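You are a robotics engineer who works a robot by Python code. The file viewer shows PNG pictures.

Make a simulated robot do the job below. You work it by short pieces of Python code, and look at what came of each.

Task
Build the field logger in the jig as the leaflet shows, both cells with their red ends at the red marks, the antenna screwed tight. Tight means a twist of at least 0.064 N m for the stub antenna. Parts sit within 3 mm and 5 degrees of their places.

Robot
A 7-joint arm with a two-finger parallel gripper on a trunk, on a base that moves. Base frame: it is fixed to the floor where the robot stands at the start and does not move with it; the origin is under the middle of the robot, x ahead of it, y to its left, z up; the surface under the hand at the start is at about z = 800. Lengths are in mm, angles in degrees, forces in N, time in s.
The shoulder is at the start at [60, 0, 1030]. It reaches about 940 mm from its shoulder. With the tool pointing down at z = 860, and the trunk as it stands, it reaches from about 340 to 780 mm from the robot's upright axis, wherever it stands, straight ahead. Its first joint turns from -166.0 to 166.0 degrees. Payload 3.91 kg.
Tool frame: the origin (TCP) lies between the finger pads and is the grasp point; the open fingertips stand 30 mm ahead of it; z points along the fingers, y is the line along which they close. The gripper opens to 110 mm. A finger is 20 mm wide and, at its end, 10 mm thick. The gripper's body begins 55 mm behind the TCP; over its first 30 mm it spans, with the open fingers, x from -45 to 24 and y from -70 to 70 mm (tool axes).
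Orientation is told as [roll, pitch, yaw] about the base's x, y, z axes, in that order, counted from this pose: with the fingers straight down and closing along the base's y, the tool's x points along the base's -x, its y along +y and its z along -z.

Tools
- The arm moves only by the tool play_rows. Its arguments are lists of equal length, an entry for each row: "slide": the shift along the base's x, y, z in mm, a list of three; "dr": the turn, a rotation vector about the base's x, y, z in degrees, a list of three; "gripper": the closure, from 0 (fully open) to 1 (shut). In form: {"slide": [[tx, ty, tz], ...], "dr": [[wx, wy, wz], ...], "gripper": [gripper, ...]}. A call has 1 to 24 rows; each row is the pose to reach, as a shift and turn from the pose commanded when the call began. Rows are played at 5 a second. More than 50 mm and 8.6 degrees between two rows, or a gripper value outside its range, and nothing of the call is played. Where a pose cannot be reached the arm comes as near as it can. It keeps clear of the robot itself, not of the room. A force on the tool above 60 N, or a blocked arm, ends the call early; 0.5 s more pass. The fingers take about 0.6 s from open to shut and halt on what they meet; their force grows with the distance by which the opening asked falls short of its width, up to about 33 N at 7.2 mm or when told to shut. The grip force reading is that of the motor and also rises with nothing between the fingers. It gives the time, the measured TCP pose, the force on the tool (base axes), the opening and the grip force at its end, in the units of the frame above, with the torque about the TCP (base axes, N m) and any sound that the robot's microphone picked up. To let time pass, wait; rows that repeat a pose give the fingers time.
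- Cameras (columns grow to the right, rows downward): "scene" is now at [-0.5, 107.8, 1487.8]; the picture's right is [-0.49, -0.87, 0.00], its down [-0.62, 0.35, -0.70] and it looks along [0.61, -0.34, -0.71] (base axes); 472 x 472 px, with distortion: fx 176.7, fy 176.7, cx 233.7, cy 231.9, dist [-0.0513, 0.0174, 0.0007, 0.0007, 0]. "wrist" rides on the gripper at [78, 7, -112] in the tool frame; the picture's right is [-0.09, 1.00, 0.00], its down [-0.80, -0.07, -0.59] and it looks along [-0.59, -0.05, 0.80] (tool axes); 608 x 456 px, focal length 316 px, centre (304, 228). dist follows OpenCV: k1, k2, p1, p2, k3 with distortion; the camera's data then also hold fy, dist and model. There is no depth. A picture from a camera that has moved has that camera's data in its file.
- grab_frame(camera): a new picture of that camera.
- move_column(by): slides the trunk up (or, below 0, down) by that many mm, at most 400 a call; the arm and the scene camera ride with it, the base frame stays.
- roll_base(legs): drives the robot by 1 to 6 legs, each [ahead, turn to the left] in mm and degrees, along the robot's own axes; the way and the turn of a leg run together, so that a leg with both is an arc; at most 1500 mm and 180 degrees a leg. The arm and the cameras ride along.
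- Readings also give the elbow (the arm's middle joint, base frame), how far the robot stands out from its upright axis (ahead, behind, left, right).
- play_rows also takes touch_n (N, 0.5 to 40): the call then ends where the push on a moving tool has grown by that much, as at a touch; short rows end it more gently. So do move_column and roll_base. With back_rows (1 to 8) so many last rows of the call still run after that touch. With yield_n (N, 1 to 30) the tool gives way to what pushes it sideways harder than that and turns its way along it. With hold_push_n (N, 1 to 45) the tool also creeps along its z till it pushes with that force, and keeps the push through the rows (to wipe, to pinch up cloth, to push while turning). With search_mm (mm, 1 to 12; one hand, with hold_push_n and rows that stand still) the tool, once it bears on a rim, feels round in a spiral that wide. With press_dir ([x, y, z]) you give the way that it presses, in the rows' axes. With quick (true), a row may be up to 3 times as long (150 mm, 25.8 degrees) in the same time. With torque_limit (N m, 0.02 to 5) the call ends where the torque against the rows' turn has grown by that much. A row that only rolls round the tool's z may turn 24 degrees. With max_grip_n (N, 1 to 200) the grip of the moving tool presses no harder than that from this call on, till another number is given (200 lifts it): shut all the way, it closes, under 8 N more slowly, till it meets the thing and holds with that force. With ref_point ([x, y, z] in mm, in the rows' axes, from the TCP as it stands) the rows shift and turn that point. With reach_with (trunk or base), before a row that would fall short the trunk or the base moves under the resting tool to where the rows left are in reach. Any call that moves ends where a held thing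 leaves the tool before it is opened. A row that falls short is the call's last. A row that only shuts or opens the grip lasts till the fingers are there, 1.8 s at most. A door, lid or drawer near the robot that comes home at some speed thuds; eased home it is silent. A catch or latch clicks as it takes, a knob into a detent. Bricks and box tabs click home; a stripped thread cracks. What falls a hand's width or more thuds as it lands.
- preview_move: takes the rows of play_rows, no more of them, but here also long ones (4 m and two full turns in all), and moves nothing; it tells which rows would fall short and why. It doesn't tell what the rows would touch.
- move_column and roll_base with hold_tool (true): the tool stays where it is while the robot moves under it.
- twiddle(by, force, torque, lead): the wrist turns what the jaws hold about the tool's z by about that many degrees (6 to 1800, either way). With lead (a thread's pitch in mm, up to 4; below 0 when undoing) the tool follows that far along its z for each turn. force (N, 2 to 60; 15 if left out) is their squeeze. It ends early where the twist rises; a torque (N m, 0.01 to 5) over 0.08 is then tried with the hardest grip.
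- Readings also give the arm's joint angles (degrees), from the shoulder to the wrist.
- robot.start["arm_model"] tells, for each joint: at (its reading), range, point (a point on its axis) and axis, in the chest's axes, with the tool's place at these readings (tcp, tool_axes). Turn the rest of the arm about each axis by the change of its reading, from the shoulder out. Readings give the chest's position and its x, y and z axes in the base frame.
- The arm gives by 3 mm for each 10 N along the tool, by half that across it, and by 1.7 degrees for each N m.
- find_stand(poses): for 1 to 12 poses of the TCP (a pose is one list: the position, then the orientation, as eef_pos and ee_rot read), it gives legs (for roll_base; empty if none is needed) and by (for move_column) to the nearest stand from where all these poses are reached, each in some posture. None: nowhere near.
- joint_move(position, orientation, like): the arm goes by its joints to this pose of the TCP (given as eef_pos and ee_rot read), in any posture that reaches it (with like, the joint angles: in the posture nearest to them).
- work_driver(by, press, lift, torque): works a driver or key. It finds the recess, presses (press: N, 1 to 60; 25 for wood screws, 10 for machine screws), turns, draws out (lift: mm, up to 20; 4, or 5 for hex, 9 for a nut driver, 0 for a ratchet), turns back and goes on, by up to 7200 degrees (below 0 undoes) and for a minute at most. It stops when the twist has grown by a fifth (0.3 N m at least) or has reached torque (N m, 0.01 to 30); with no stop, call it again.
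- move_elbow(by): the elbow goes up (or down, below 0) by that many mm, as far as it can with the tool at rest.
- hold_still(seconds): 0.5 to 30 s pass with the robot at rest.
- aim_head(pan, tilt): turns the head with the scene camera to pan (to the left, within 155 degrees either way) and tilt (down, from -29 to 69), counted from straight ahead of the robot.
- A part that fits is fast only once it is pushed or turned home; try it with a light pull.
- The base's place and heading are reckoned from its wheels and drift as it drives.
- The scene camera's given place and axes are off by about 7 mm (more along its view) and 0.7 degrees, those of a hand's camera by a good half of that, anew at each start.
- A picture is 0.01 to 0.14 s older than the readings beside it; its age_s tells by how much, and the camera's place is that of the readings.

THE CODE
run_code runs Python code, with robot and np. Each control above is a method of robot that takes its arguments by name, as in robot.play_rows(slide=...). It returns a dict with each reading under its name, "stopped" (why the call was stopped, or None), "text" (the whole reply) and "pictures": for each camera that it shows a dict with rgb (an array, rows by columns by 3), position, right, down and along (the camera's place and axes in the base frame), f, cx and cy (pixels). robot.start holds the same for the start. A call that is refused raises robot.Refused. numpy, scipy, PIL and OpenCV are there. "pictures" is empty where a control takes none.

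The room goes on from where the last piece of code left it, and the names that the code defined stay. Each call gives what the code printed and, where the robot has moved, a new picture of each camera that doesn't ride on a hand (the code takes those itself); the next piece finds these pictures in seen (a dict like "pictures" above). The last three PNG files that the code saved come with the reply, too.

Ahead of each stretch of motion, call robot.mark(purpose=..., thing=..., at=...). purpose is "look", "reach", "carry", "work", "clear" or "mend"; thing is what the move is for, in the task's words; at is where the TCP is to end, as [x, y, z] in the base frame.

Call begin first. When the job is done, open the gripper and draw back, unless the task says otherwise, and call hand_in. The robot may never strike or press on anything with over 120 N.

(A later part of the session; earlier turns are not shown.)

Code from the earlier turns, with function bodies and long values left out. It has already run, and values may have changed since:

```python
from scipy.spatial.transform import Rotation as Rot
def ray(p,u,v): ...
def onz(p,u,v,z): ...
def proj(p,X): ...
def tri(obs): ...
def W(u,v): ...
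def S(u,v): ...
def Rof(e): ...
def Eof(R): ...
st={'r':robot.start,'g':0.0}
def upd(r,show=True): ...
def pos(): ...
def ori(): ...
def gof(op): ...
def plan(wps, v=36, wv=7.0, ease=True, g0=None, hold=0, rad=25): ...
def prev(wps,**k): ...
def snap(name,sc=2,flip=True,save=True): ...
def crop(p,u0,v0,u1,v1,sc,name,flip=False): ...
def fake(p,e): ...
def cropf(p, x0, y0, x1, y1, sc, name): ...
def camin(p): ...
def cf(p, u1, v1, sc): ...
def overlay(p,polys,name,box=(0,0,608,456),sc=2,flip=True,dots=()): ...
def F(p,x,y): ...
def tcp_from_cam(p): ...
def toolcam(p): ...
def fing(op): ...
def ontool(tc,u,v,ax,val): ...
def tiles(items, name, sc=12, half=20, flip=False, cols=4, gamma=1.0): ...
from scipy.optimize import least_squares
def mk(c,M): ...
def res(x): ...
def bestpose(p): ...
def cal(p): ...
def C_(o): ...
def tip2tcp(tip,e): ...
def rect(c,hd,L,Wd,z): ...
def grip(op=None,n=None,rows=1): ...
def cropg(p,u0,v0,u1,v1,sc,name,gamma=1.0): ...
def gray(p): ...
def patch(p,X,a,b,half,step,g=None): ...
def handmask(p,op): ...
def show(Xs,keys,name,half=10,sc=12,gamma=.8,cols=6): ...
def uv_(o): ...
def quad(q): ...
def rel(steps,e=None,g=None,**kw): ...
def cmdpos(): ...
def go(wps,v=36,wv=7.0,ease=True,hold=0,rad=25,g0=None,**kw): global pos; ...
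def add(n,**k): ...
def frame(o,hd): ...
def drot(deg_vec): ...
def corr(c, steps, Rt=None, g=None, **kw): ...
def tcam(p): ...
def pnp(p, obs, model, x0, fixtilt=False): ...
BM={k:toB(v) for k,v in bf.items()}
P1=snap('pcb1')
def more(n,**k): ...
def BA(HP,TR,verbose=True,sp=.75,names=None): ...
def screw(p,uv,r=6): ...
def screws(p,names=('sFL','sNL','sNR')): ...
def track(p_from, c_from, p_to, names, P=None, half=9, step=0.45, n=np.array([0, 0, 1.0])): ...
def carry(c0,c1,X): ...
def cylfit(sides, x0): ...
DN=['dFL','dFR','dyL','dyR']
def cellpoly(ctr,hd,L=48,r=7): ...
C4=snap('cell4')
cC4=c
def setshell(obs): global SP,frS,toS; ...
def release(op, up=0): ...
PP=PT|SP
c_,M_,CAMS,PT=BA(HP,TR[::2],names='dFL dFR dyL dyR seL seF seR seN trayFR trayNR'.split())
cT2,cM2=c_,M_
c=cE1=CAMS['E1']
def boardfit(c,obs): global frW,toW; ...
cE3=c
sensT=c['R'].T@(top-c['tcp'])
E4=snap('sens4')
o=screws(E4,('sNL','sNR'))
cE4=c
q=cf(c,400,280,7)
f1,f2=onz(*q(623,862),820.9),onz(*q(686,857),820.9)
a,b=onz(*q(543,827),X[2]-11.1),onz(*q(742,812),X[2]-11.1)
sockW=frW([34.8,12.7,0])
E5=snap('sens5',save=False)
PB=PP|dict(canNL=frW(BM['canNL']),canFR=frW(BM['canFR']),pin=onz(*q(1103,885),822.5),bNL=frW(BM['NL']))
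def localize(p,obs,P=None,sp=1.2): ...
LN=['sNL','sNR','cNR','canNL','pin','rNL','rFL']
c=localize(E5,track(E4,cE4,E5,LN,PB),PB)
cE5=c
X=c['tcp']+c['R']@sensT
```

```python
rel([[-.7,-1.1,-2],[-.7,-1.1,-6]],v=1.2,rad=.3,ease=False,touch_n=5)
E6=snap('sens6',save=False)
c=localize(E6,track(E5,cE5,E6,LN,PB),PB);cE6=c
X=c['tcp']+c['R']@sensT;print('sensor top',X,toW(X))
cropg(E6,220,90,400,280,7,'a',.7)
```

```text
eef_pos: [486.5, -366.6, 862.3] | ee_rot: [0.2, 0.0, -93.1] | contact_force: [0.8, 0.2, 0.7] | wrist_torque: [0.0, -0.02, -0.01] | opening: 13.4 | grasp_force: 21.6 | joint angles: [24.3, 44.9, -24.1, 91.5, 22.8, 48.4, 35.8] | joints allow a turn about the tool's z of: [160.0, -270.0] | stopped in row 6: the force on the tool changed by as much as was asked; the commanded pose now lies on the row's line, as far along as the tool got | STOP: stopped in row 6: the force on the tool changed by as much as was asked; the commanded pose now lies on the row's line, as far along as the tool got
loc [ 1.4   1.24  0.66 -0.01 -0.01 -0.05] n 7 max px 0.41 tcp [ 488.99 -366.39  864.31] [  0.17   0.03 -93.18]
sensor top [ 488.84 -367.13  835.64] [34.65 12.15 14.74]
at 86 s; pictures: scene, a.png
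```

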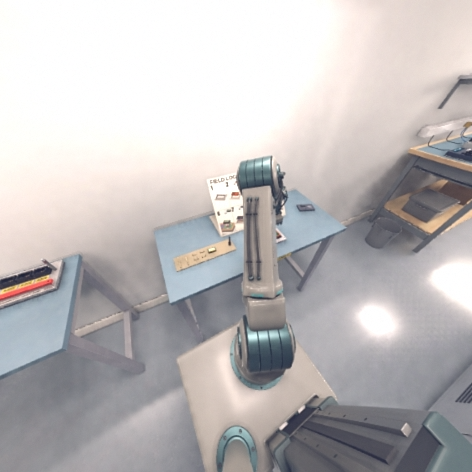

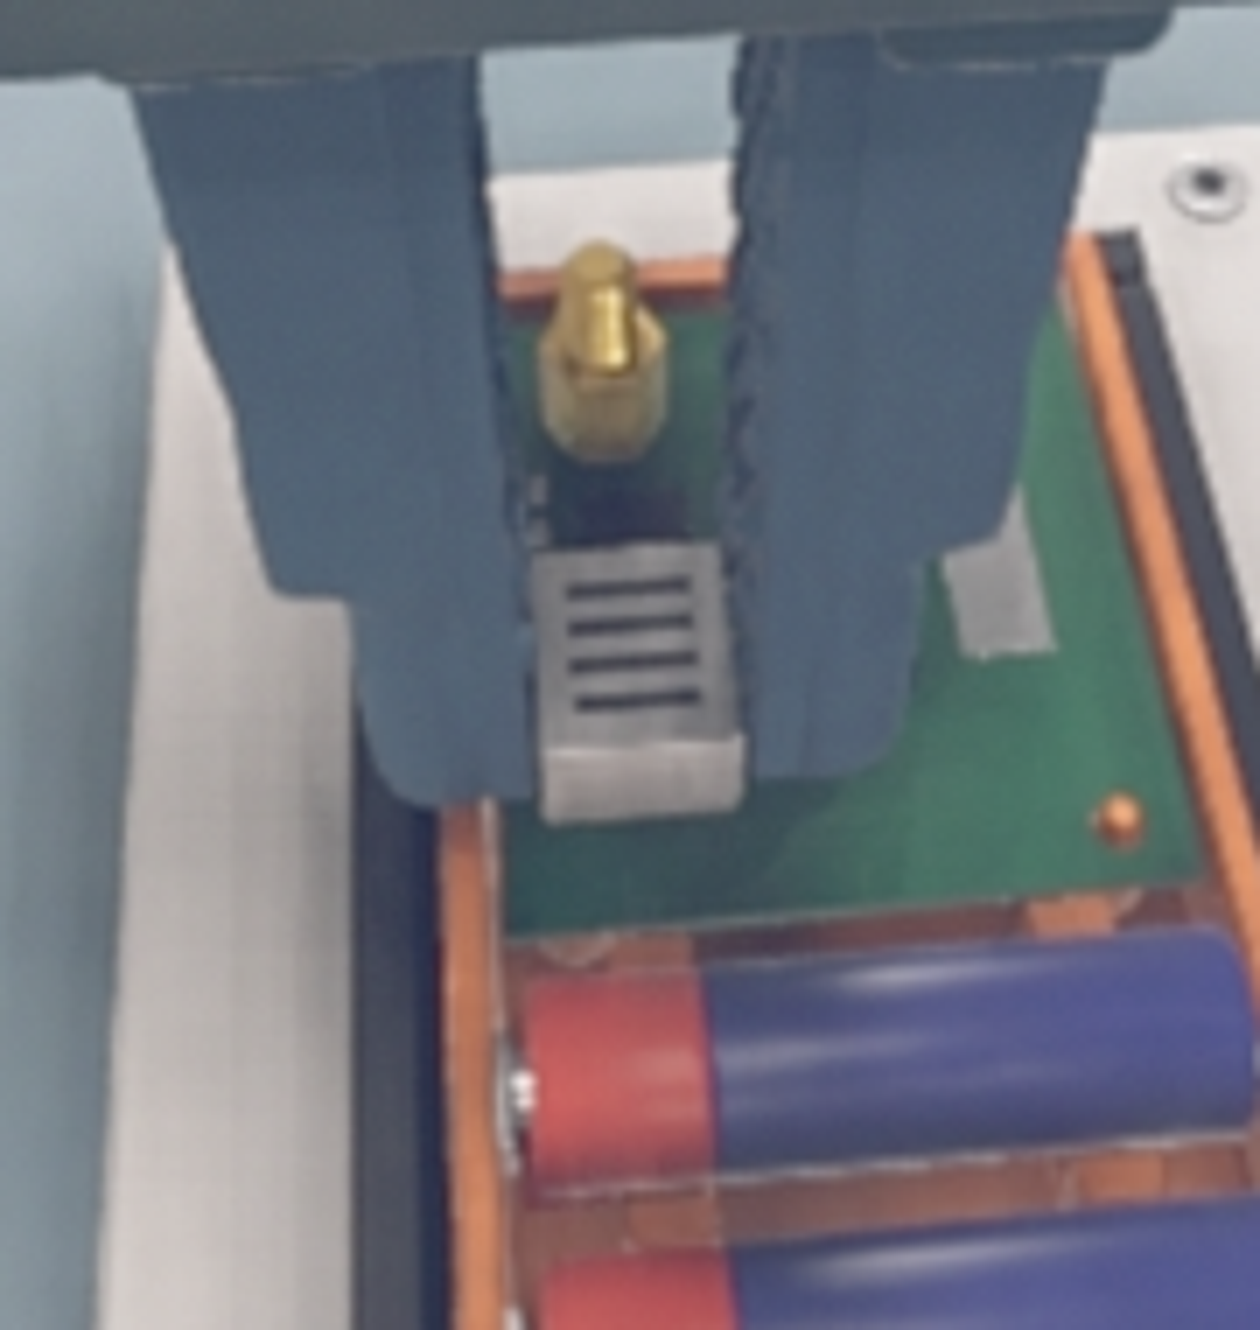

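```python
robot.mark(purpose='work',thing='press the sensor home',at=[489,-366.4,860.7])
rel([[0,.2,-10]],v=1.5,ease=False,hold=1,touch_n=20)
E7=snap('sens7',save=False)
c=localize(E7,track(E6,cE6,E7,LN,PB),PB);cE7=c
X=c['tcp']+c['R']@sensT;print('sensor top',X,toW(X))
cropg(E7,220,90,400,280,7,'a',.7)
```

```text
eef_pos: [487.3, -365.6, 860.3] | ee_rot: [0.4, -0.2, -93.0] | contact_force: [0.8, -0.1, 12.4] | wrist_torque: [-0.02, 0.04, 0.03] | opening: 13.4 | grasp_force: 21.8 | joint angles: [24.5, 45.3, -23.8, 91.7, 23.1, 47.6, 35.5] | joints allow a turn about the tool's z of: [160.0, -270.0] | heard: snap | STOP: None
loc [ 0.22  0.24 -0.39  0.02 -0.    0.  ] n 7 max px 0.25 tcp [ 488.8  -366.18  860.29] [  0.46  -0.17 -93.1 ]
sensor top [ 488.8  -367.03  831.61] [34.6  12.25 10.71]
at 87 s; pictures: scene, a.png
```

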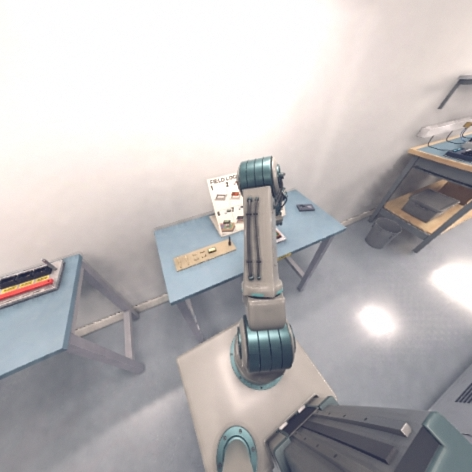

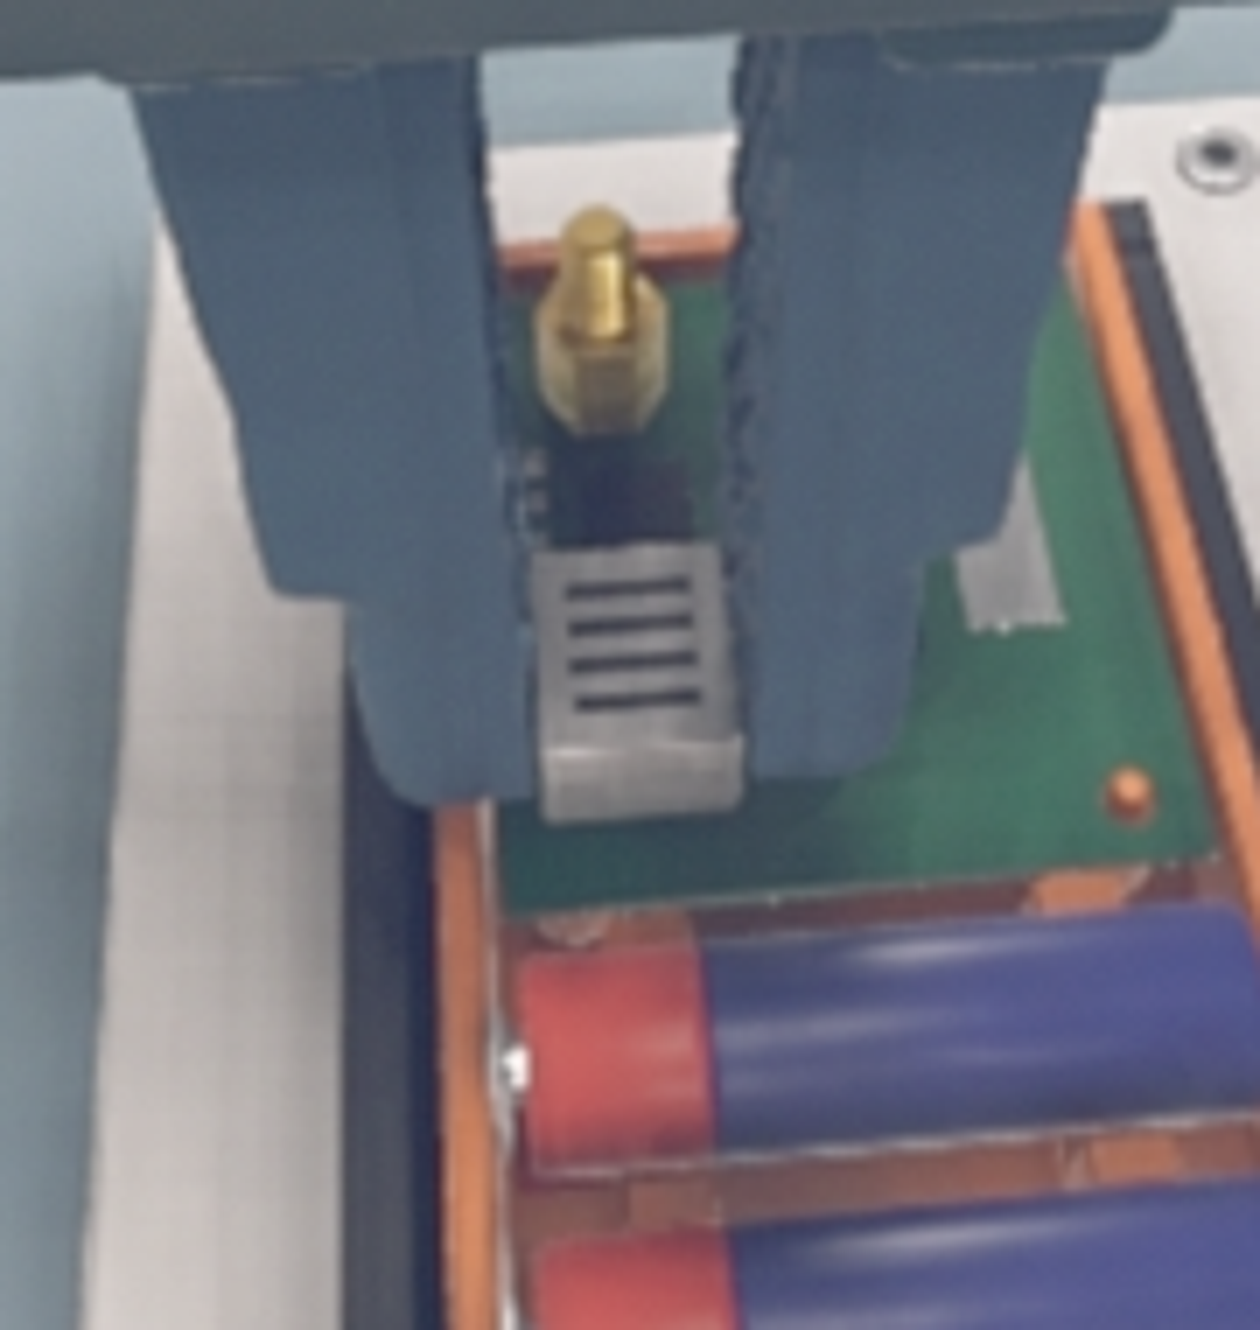

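```python
dq=[onz(*cf(cE3,608,456,2)(*xy),814.3) for xy in[(570,659),(666,689),(611,908),(498,865)]];print(quad(dq))
qq=cf(cE1,360,115,11);dq=[onz(*qq(*xy),814.3) for xy in[(400,75),(857,228),(590,1275),(57,1063)]];print(quad(dq))
dc=np.mean(dq,0)
robot.mark(purpose='clear',thing='sensor',at=[489,-366,900])
release(22,6)
robot.mark(purpose='reach',thing='display',at=[dc[0],dc[1],842.6])
p0=pos()
go([(p0+[0,0,30],None,gof(22)),([505,-260,917],[0,0,-66],gof(32)),([530,-105,915],[0,0,-20],gof(48)),([dc[0],dc[1],868],[0,0,-7.3],gof(52))],v=32,rad=18)
G1=snap('disp1');cropg(G1,220,90,400,270,7,'a',.7)
```

```text
(array([534.61, -58.68, 814.3 ]), array([39.46, 21.49, 39.43, 21.5 ]), array([-7.89, -7.85, -7.88, -7.78]))
(array([534.73, -58.76, 814.3 ]), array([39.5 , 21.62, 39.53, 21.99]), array([-7.79, -7.75, -7.26, -7.84]))
eef_pos: [487.4, -365.7, 860.3] | ee_rot: [0.0, 0.0, -93.2] | contact_force: [-0.5, -0.1, 1.2] | mean force: [-0.26, 0.08, 1.11] | wrist_torque: [0.01, 0.03, 0.0] | opening: 21.4 | grasp_force: 0.2 | joint angles: [24.4, 45.3, -23.9, 91.6, 22.9, 48.0, 35.7] | joints allow a turn about the tool's z of: [160.0, -270.0] | STOP: None
eef_pos: [534.5, -59.2, 868.3] | ee_rot: [-0.1, -0.1, -7.5] | contact_force: [0.4, 0.1, 0.6] | wrist_torque: [0.01, 0.01, -0.01] | opening: 51.4 | grasp_force: 0.1 | joint angles: [4.1, 32.8, -3.7, 110.2, 3.1, 37.1, -2.2] | joints allow a turn about the tool's z of: [220.0, -220.0] | STOP: None
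at 92 s; pictures: scene, disp1.png, a.png
```

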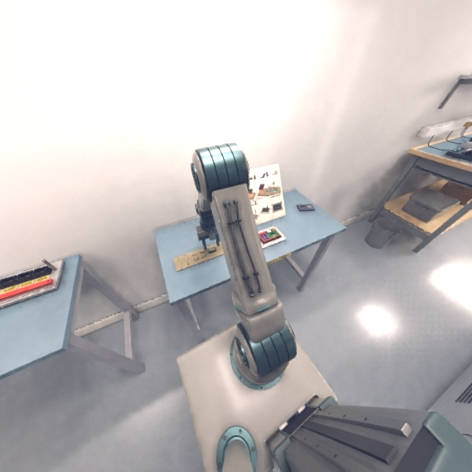

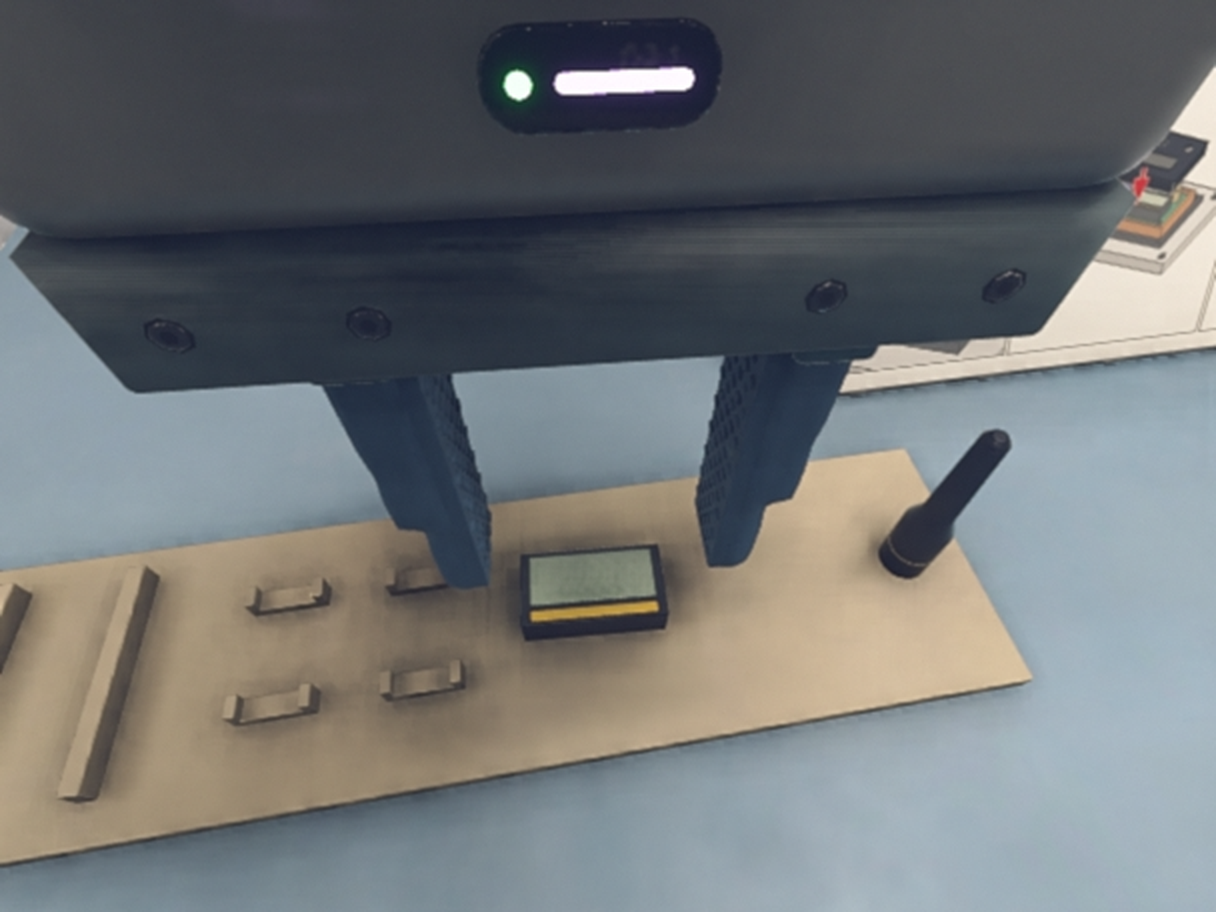

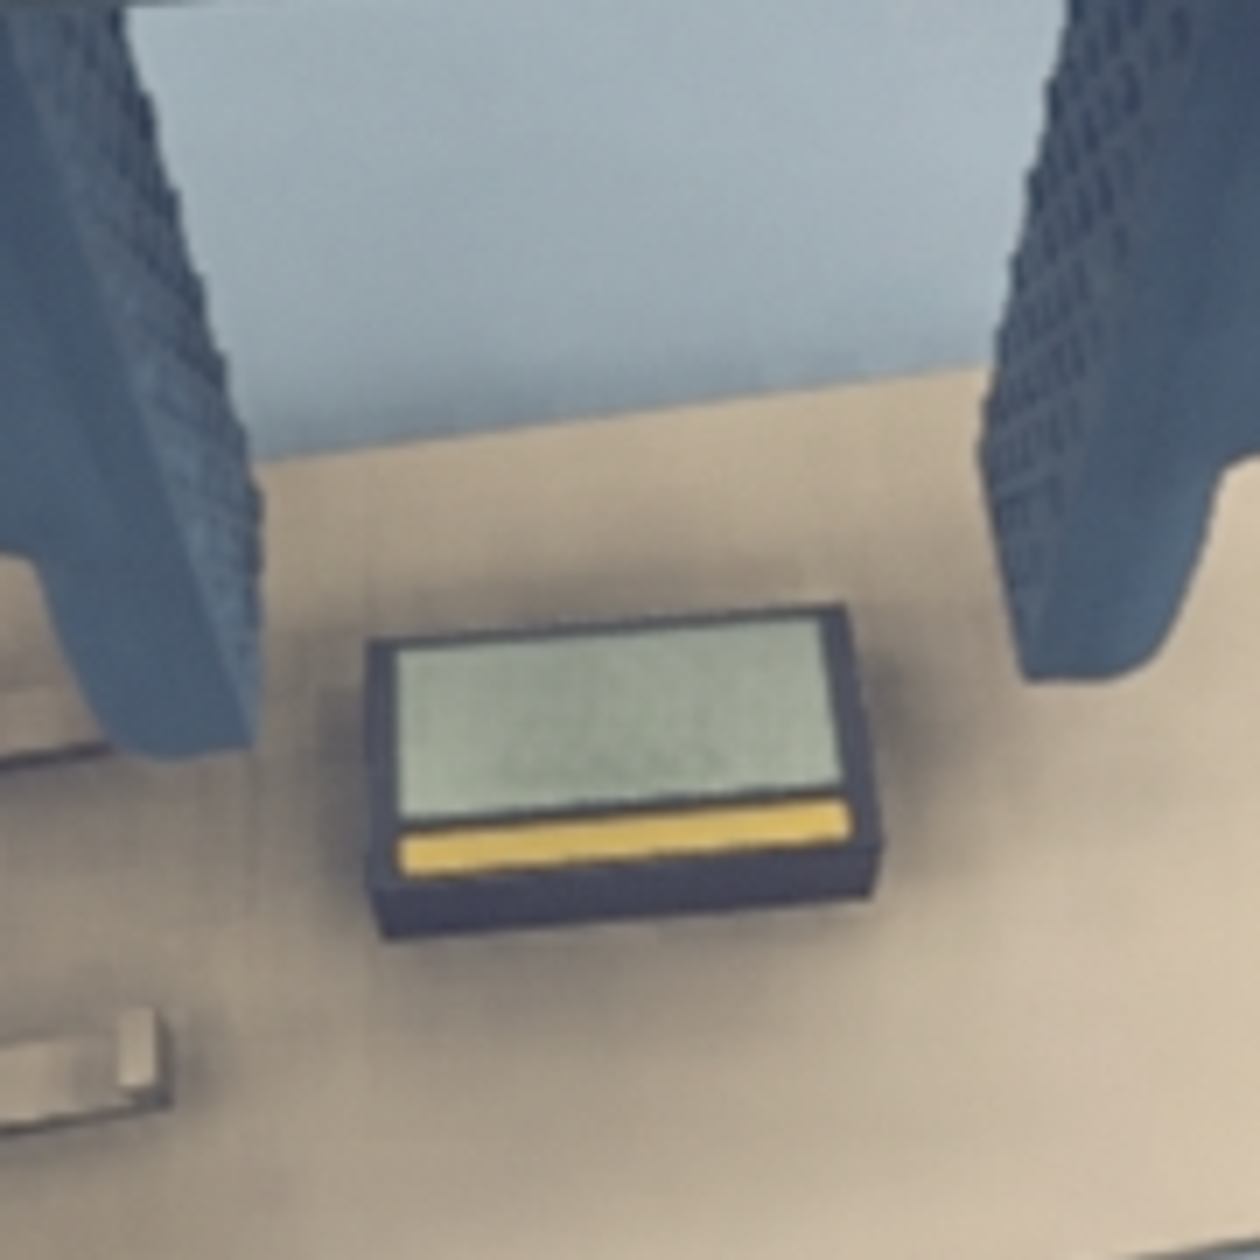

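```python
q=cf(G1,400,270,7)
o=dict(dFL=q(397,653),dFR=q(822,619),dyL=q(402,877),dyR=q(852,836),trayFR=F(G1,905,449.5),trayNR=F(G1,1031,679.5))
c=localize(G1,o);cG1=c;q=cf(c,400,270,7)
dq=[onz(*q(*xy),814.3) for xy in[(367,638),(848,601),(886,845),(368,890)]];print(quad(dq))
dc=np.mean(dq,0);tg=np.r_[dc[:2],842.6]
corr(c,[tg+[0,0,10],tg],[0,0,-7.7],gof(46.5),v=7,rad=3,touch_n=4)
G2=snap('disp2',save=False)
PG=PT|dict(k1=onz(*cf(cG1,608,456,2)(455,668),811),k2=onz(*cf(cG1,608,456,2)(386,680),811),k3=onz(*cf(cG1,608,456,2)(307,692),811))
c=localize(G2,track(G1,cG1,G2,DN+['trayNR','k1','k2','k3'],PG,half=7),PG);cG2=c
print(c['tcp']-tg)
if abs(c['tcp']-tg).max()<1.3 and st['r']['stopped'] is None:
    grip(n=26)
G3=snap('disp3',save=False);cropg(G3,240,130,380,240,10,'a',.7)
```

```text
loc [-0.15 -0.62  0.57 -0.05  0.02  0.1 ] n 6 max px 0.41 tcp [534.31 -60.15 868.72] [-0.12  0.01 -7.49]
(array([534.89, -58.95, 814.3 ]), array([21.48, 39.73, 21.33, 39.83]), array([-7.86, -7.7 , -7.58, -7.48]))
eef_pos: [535.4, -58.8, 840.2] | ee_rot: [0.4, -0.1, -7.5] | contact_force: [0.6, -0.3, -0.2] | wrist_torque: [0.01, -0.01, 0.01] | opening: 46.7 | grasp_force: 0.1 | joint angles: [4.9, 35.8, -3.0, 110.6, 3.8, 33.6, -2.8] | joints allow a turn about the tool's z of: [220.0, -220.0] | STOP: None
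loc [-0.8  -0.98  1.1   0.   -0.02  0.02] n 8 max px 0.57 tcp [534.69 -60.01 842.12] [ 0.36 -0.12 -7.55]
[-0.2  -1.06 -0.48]
eef_pos: [534.4, -59.5, 840.4] | ee_rot: [0.4, -0.1, -7.5] | contact_force: [0.8, 0.1, 0.2] | mean force: [0.38, -0.17, 0.25] | wrist_torque: [-0.03, 0.01, 0.04] | opening: 39.0 | grasp_force: 25.4 | joint angles: [5.0, 35.8, -3.0, 110.6, 3.8, 33.6, -2.9] | joints allow a turn about the tool's z of: [220.0, -220.0] | STOP: None
at 94 s; pictures: scene, a.png
```

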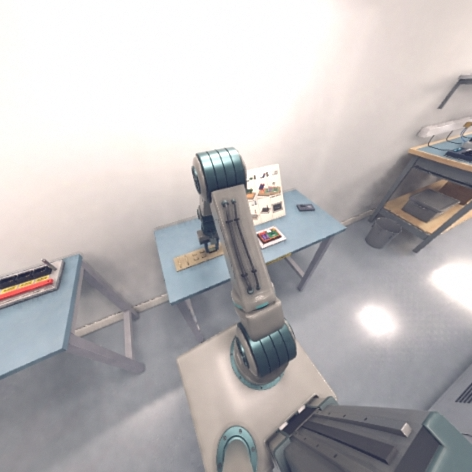

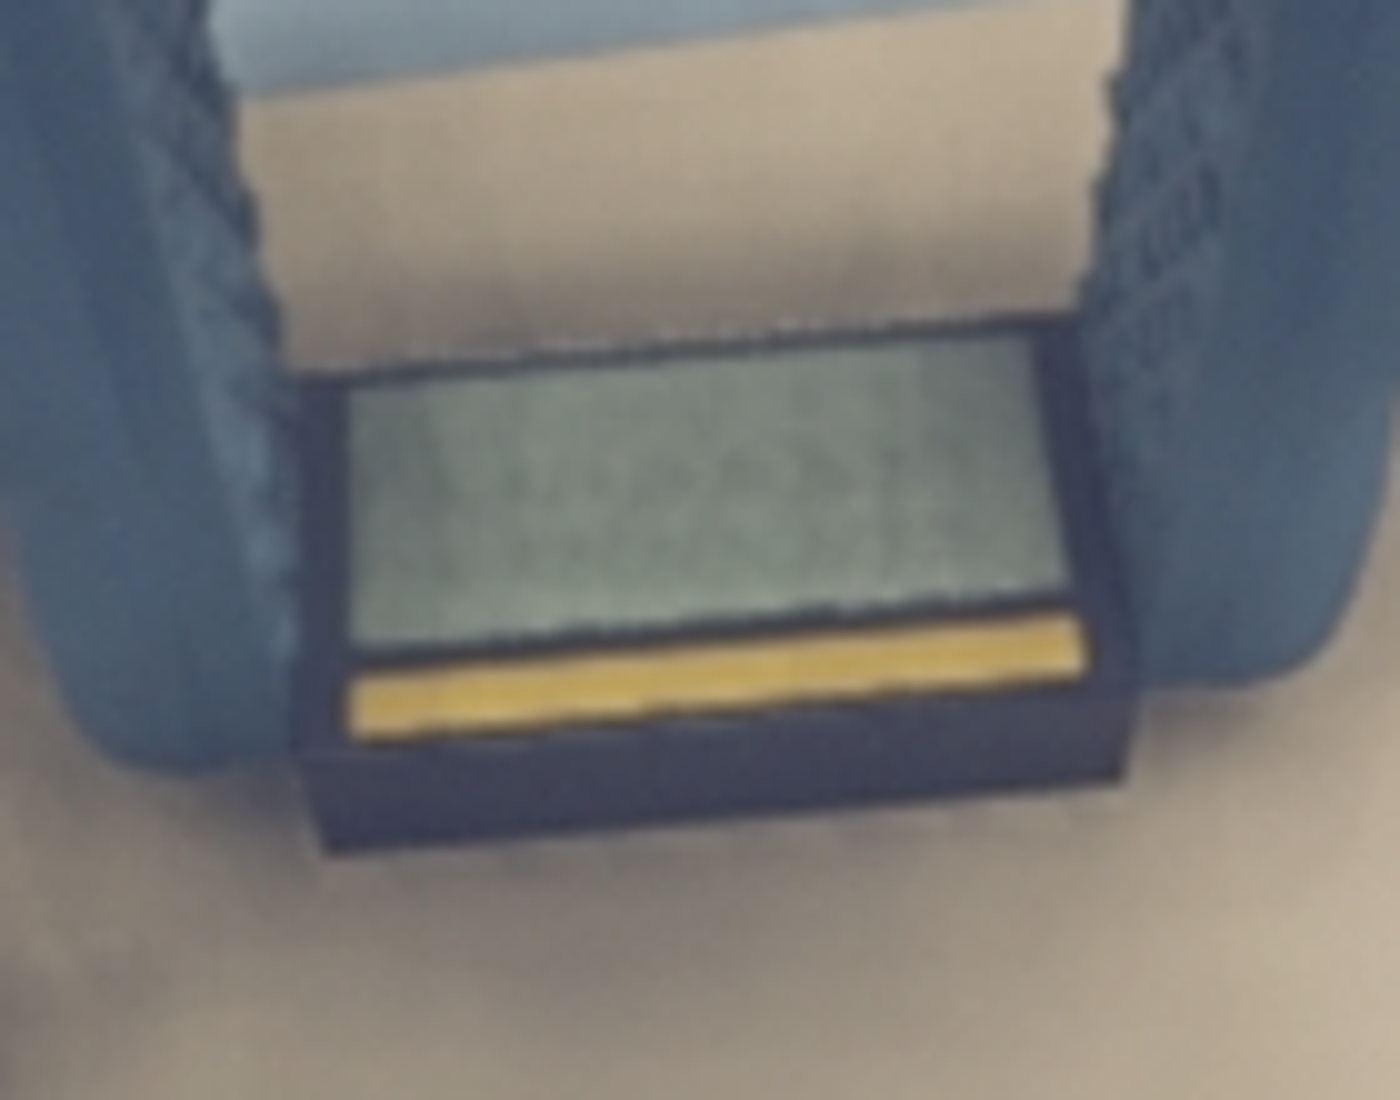

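```python
c=localize(G3,track(G2,cG2,G3,['trayNR','k1','k2','k3'],PG,half=7),PG);cG3=c;q=cf(c,380,240,10)
w4=[onz(*q(*xy),814.35) for xy in[(347,392),(1030,335),(1090,668),(350,742)]];w1=[onz(*cf(cG1,400,270,7)(*xy),814.35) for xy in[(397,653),(822,619),(852,836),(402,877)]]
print(quad(w4),quad(w1),dc)
top=np.mean(w4,0)+(dc-np.mean(w1,0));dispT=c['R'].T@(top-c['tcp']);print(dispT, onz(*q(325,860),803.2),onz(*q(1125,783),803.2))
dyaw=np.mean(quad(w4)[2])-Eof(c['R'])[2];print(dyaw,Eof(c['R']))
e=[0.3,0,-3.3-dyaw];tg=frW([15.9,-.3,11.1+26])-Rof(e)@dispT;print(tg)
robot.mark(purpose='carry',thing='display onto its header on the board',at=(tg-[0,0,26]).tolist())
p0=pos()
go([(p0+[0,0,45],None),([528,-85,920],None),([485,-300,918],e),(tg,e)],v=32,rad=18)
G4=snap('disp4');cropg(G4,220,80,420,270,6,'a',.7)
```

```text
loc [-0.56 -0.44  1.1  -0.01  0.01  0.04] n 4 max px 0.19 tcp [534.29 -60.7  841.74] [ 0.36 -0.07 -7.55]
(array([533.94, -60.62, 814.35]), array([19.14, 34.57, 18.74, 34.87]), array([-7.94, -7.36, -7.05, -6.69])) (array([534.54, -58.94, 814.35]), array([19.09, 34.93, 18.9 , 34.72]), array([-7.38, -7.53, -8.03, -7.21])) [534.89 -58.95 814.3 ]
[ 0.04 -0.1  27.44] [526.13 -39.54 803.2 ] [521.24 -79.06 803.2 ]
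0.2900640145718638 [ 0.36 -0.07 -7.55]
[ 469.54 -378.7   885.44]
eef_pos: [470.1, -378.6, 885.6] | ee_rot: [0.1, 0.2, -4.0] | contact_force: [-0.1, 0.0, -0.3] | wrist_torque: [-0.01, -0.01, 0.03] | opening: 38.7 | grasp_force: 25.1 | joint angles: [39.2, 40.1, -5.0, 92.0, 4.4, 48.4, -42.0] | joints allow a turn about the tool's z of: [250.0, -170.0] | STOP: None
at 98 s; pictures: scene, disp4.png, a.png
```

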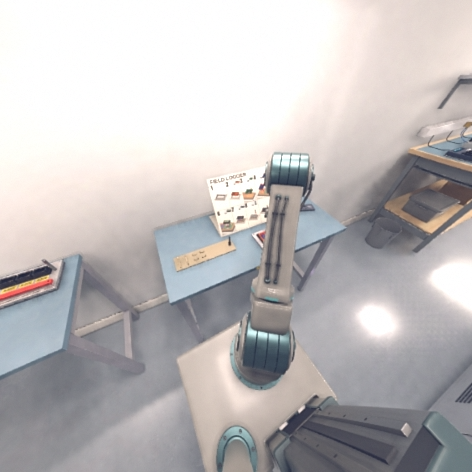

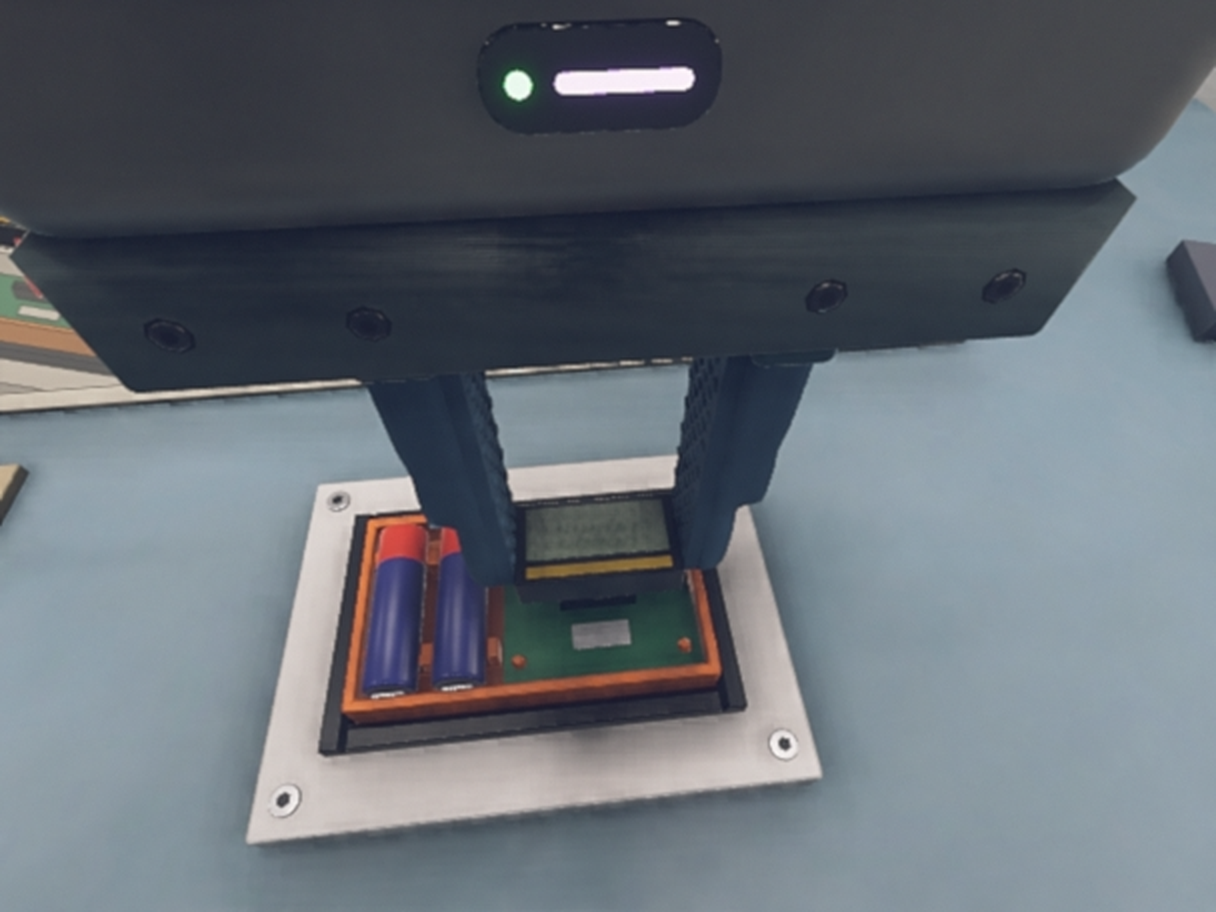

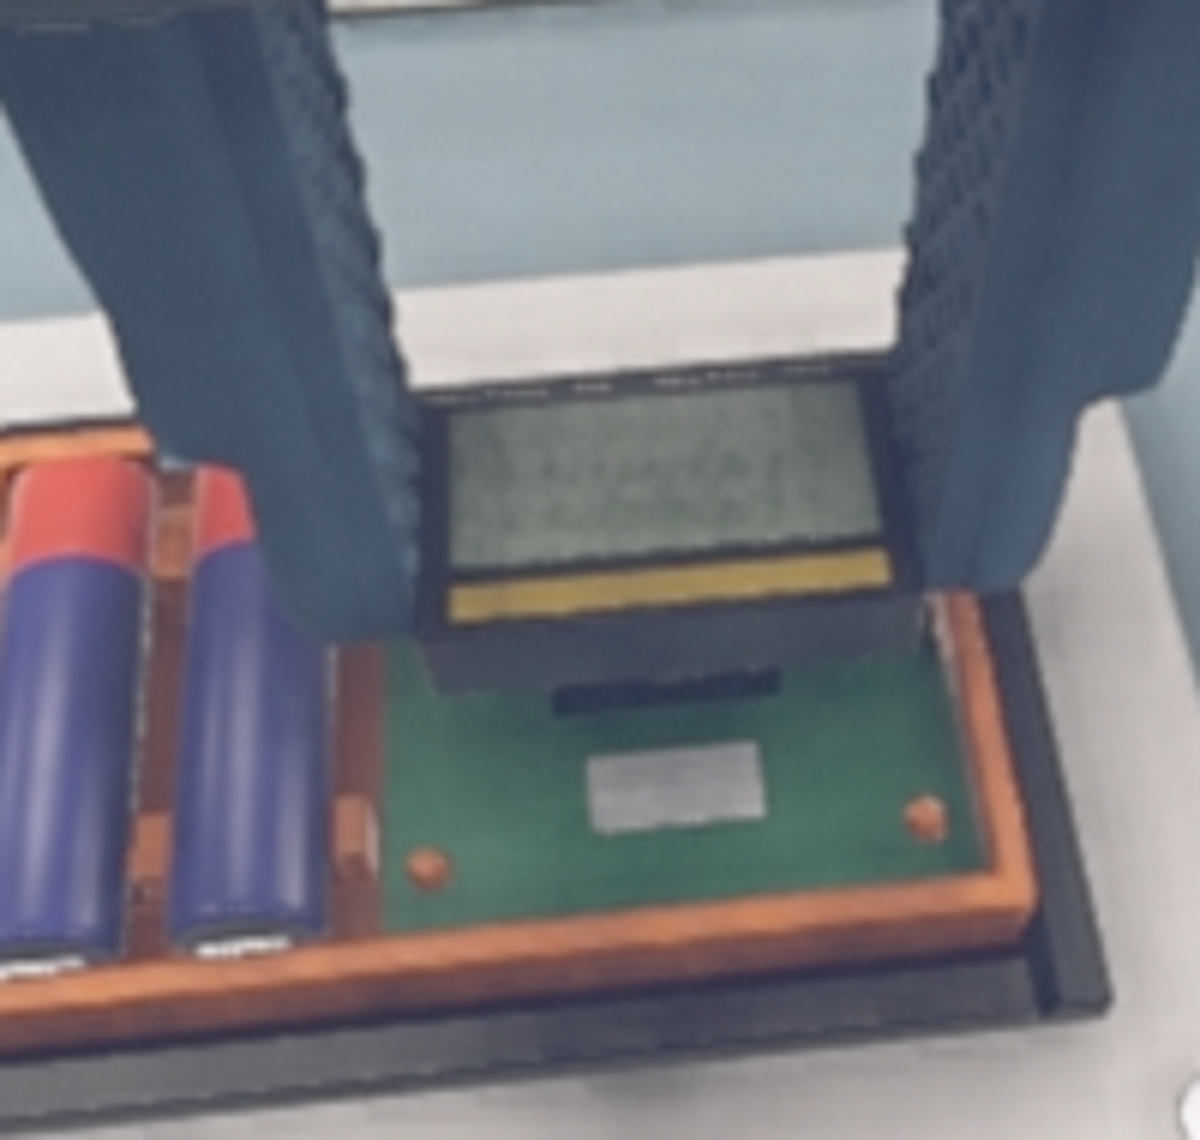

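```python
o=track(P1,CAMS['P1'],G4,['sFL','sNL','sNR','cNL','cFL','cNR'],PT)
c=localize(G4,o);cG4=c;q=cf(c,420,270,6)
bw=boardfit(c,dict(hdrNLb=q(554,718),hdrNRb=q(781,693),canNL=q(597,835),canFR=q(757,740)))
print('pins',toW(onz(*q(428,868),822.3)),toW(onz(*q(926,817),822.3)))
X=c['tcp']+c['R']@dispT;print('disp top',X,toW(X))
w4=[toW(onz(*q(*xy),X[2]+.05)) for xy in[(448,413),(858,381),(893,582),(449,623)]];print(quad(w4))
print(toW(onz(*q(436,697),X[2]-11.1)),toW(onz(*q(915,650),X[2]-11.1)))
print('rim',[toW(onz(*v,823.5)) for v in(q(1035,905),q(995,872),q(0,985),F(c,341,712))])
```

```text
loc [-0.23 -0.07  0.44  0.02 -0.02 -0.03] n 6 max px 0.13 tcp [ 469.67 -379.45  886.72] [ 0.13  0.19 -3.97]
board [ 453.95 -378.5    -3.06] [-0.  -0.1  0.1  0.  -0.1  0.3  0.1 -0.2]
pins [-0.19 23.46  1.4 ] [ -0.41 -22.57   1.4 ]
disp top [ 469.54 -379.48  859.28] [15.62 -0.14 38.38]
(array([15.35, -0.14, 38.43]), array([19.11, 34.58, 18.79, 34.86]), array([-1.51, -0.94, -0.66, -0.42]))
[ 4.92 19.74 27.28] [  4.78 -20.02  27.28]
rim [array([ -9.79, -30.65,   2.6 ]), array([ -6.49, -27.68,   2.6 ]), array([-6.85, 60.78,  2.6 ]), array([-8.85, 69.49,  2.6 ])]
at 98 s; pictures: none, as the robot has not moved
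```

```python
PB=PT|dict(pinL=frW([-.19,23.46,1.4]),pinR=frW([-.41,-22.57,1.4]),rNL=frW([-8.85,69.49,2.6]),rNR=frW([-9.79,-30.65,2.6]))
LN=['sFL','sNL','sNR','cNL','cFL','cNR','pinL','pinR','rNL','rNR']
e=drot([0,0,.4])@ori()
rel([[.3,.15,-19.5]],e=e,v=4,touch_n=4)
G5=snap('disp5',save=False)
c=localize(G5,track(G4,cG4,G5,LN,PB),PB);cG5=c
X=c['tcp']+c['R']@dispT;print('disp top',X,toW(X),toW(X+c['R'][:,2]*11.1))
cropg(G5,220,80,420,270,6,'a',.7)
```

```text
eef_pos: [470.0, -377.7, 867.0] | ee_rot: [0.2, 0.1, -3.5] | contact_force: [0.0, -0.5, 0.1] | wrist_torque: [-0.01, -0.02, 0.0] | opening: 38.7 | grasp_force: 24.9 | joint angles: [39.3, 41.9, -4.8, 92.3, 4.4, 46.2, -42.5] | joints allow a turn about the tool's z of: [250.0, -170.0] | STOP: None
loc [ 0.68 -0.9   0.26 -0.04  0.05 -0.  ] n 10 max px 0.47 tcp [ 470.52 -379.36  867.23] [ 0.12  0.17 -3.5 ]
disp top [ 470.39 -379.39  839.79] [16.47 -0.01 18.89] [16.44  0.01  7.79]
at 100 s; pictures: scene, a.png
```

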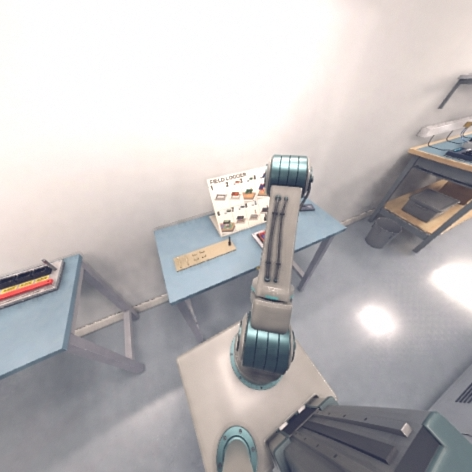

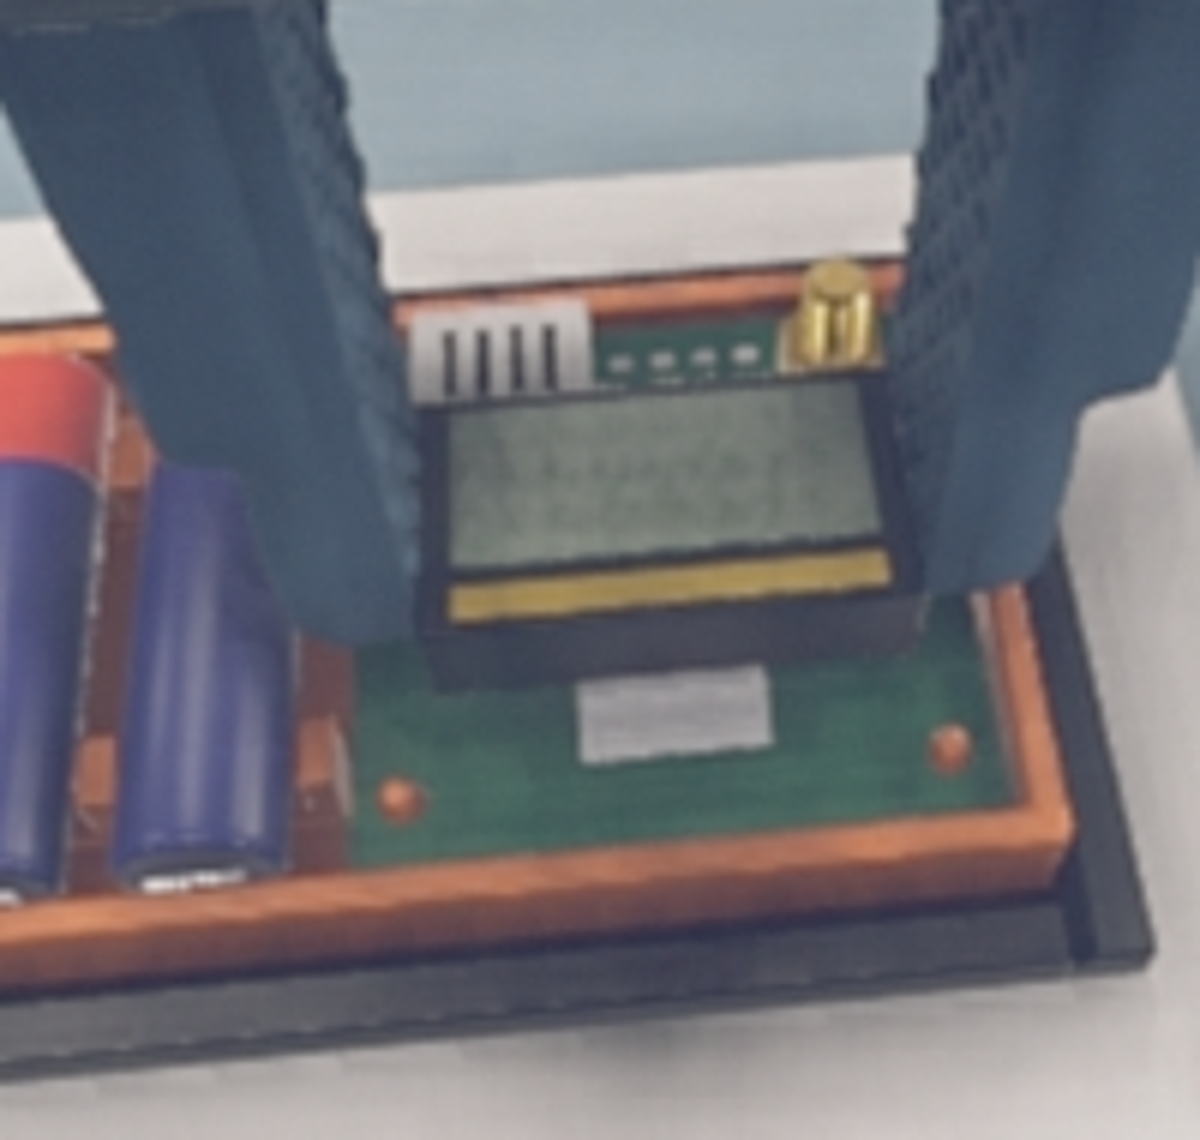

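```python
rel([[-.2,0,-6]],v=1.5,ease=False,touch_n=8)
G6=snap('disp6',save=False)
c=localize(G6,track(G5,cG5,G6,LN,PB),PB);cG6=c
X=c['tcp']+c['R']@dispT;b=toW(X+c['R'][:,2]*11.1);print('disp bottom',b)
if b[2]<4.2:
    robot.mark(purpose='work',thing='press the display home',at=[470,-379.4,859.5])
    rel([[0,0,-(b[2]+6)]],v=1.5,ease=False,hold=1,touch_n=20)
    G7=snap('disp7',save=False)
    c=localize(G7,track(G6,cG6,G7,LN,PB),PB);cG7=c
    X=c['tcp']+c['R']@dispT;print('disp bottom',toW(X+c['R'][:,2]*11.1))
cropg(c,220,80,420,270,6,'a',.7)
```

```text
eef_pos: [470.8, -376.7, 863.7] | ee_rot: [0.2, 0.2, -3.4] | contact_force: [-0.7, -0.5, 4.2] | wrist_torque: [0.04, 0.04, 0.02] | opening: 39.2 | grasp_force: 25.6 | joint angles: [39.3, 42.2, -4.7, 92.3, 4.4, 46.0, -42.5] | joints allow a turn about the tool's z of: [250.0, -170.0] | STOP: None
loc [ 0.02 -1.21  0.54 -0.05  0.01 -0.  ] n 10 max px 0.51 tcp [ 470.55 -378.77  864.64] [ 0.15  0.19 -3.47]
disp bottom [16.42  0.62  5.2 ]
at 101 s; pictures: scene, a.png
```

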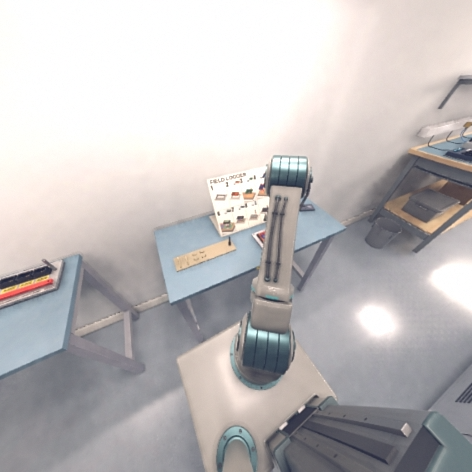

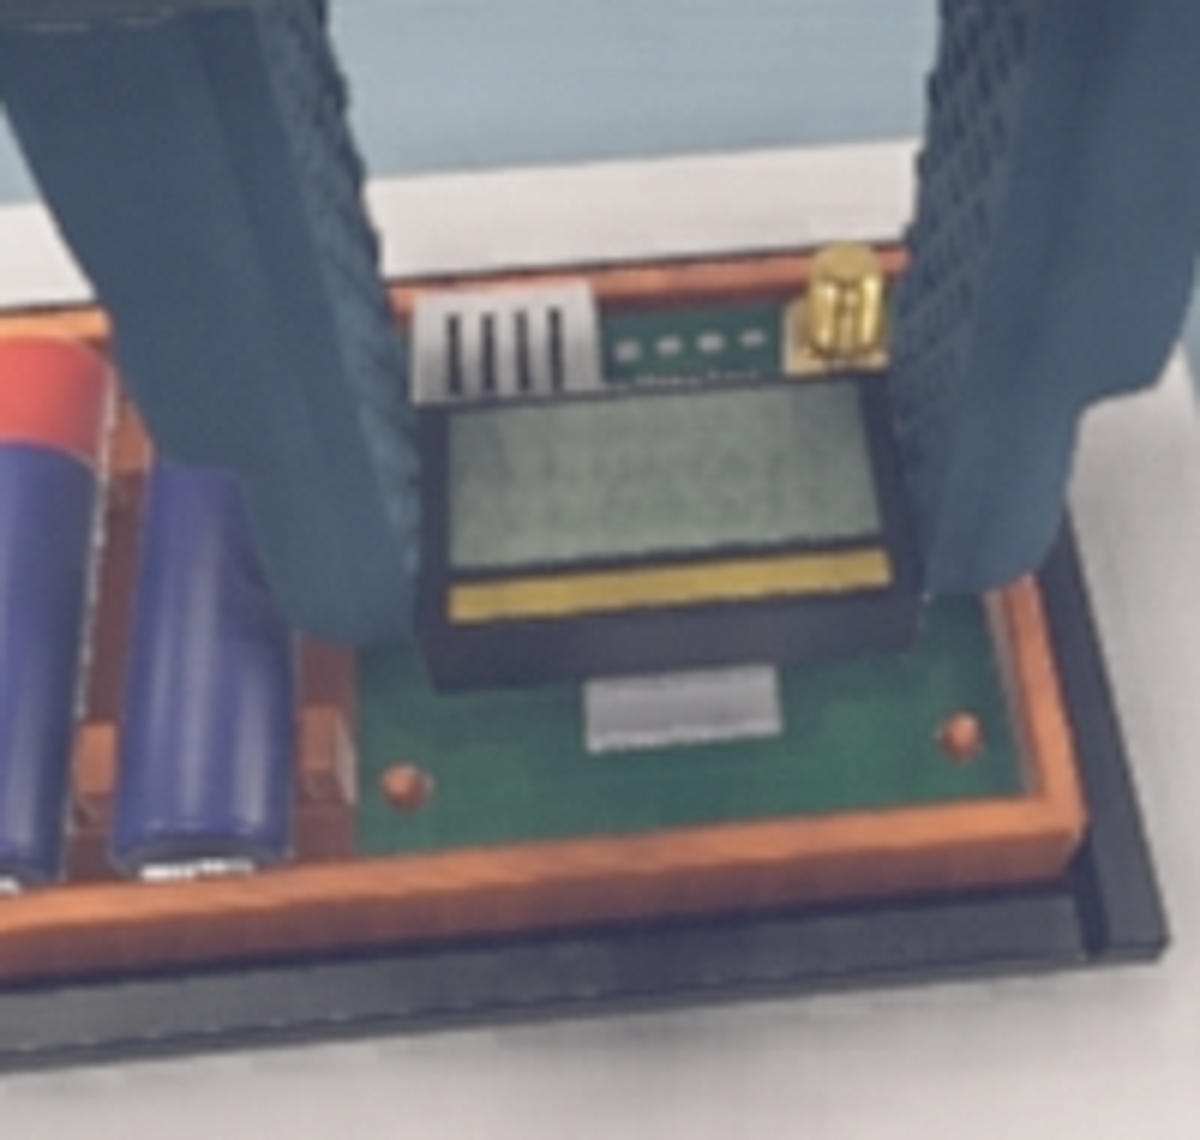

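```python
robot.mark(purpose='work',thing='press the display home',at=[470,-379.4,859.5])
rel([[-.4,-.8,-.6],[-.4,-.8,-3.5]],v=1.0,rad=.2,ease=False,hold=1,touch_n=12)
G7=snap('disp7',save=False)
c=localize(G7,track(G6,cG6,G7,LN,PB),PB);cG7=c
X=c['tcp']+c['R']@dispT;b=toW(X+c['R'][:,2]*11.1);print('disp bottom',b)
cropg(c,220,80,420,270,6,'a',.7)
```

```text
eef_pos: [469.7, -378.5, 864.1] | ee_rot: [0.2, 0.1, -3.4] | contact_force: [-0.3, 1.8, 9.7] | wrist_torque: [0.05, 0.03, -0.01] | opening: 39.2 | grasp_force: 25.5 | joint angles: [39.5, 42.3, -4.6, 92.2, 4.5, 46.0, -42.6] | joints allow a turn about the tool's z of: [250.0, -170.0] | STOP: None
loc [ 0.16 -0.65  0.15 -0.01  0.02 -0.04] n 10 max px 0.38 tcp [ 470.42 -379.53  864.4 ] [ 0.24  0.04 -3.46]
disp bottom [16.44 -0.09  4.96]
at 102 s; pictures: scene, a.png
```

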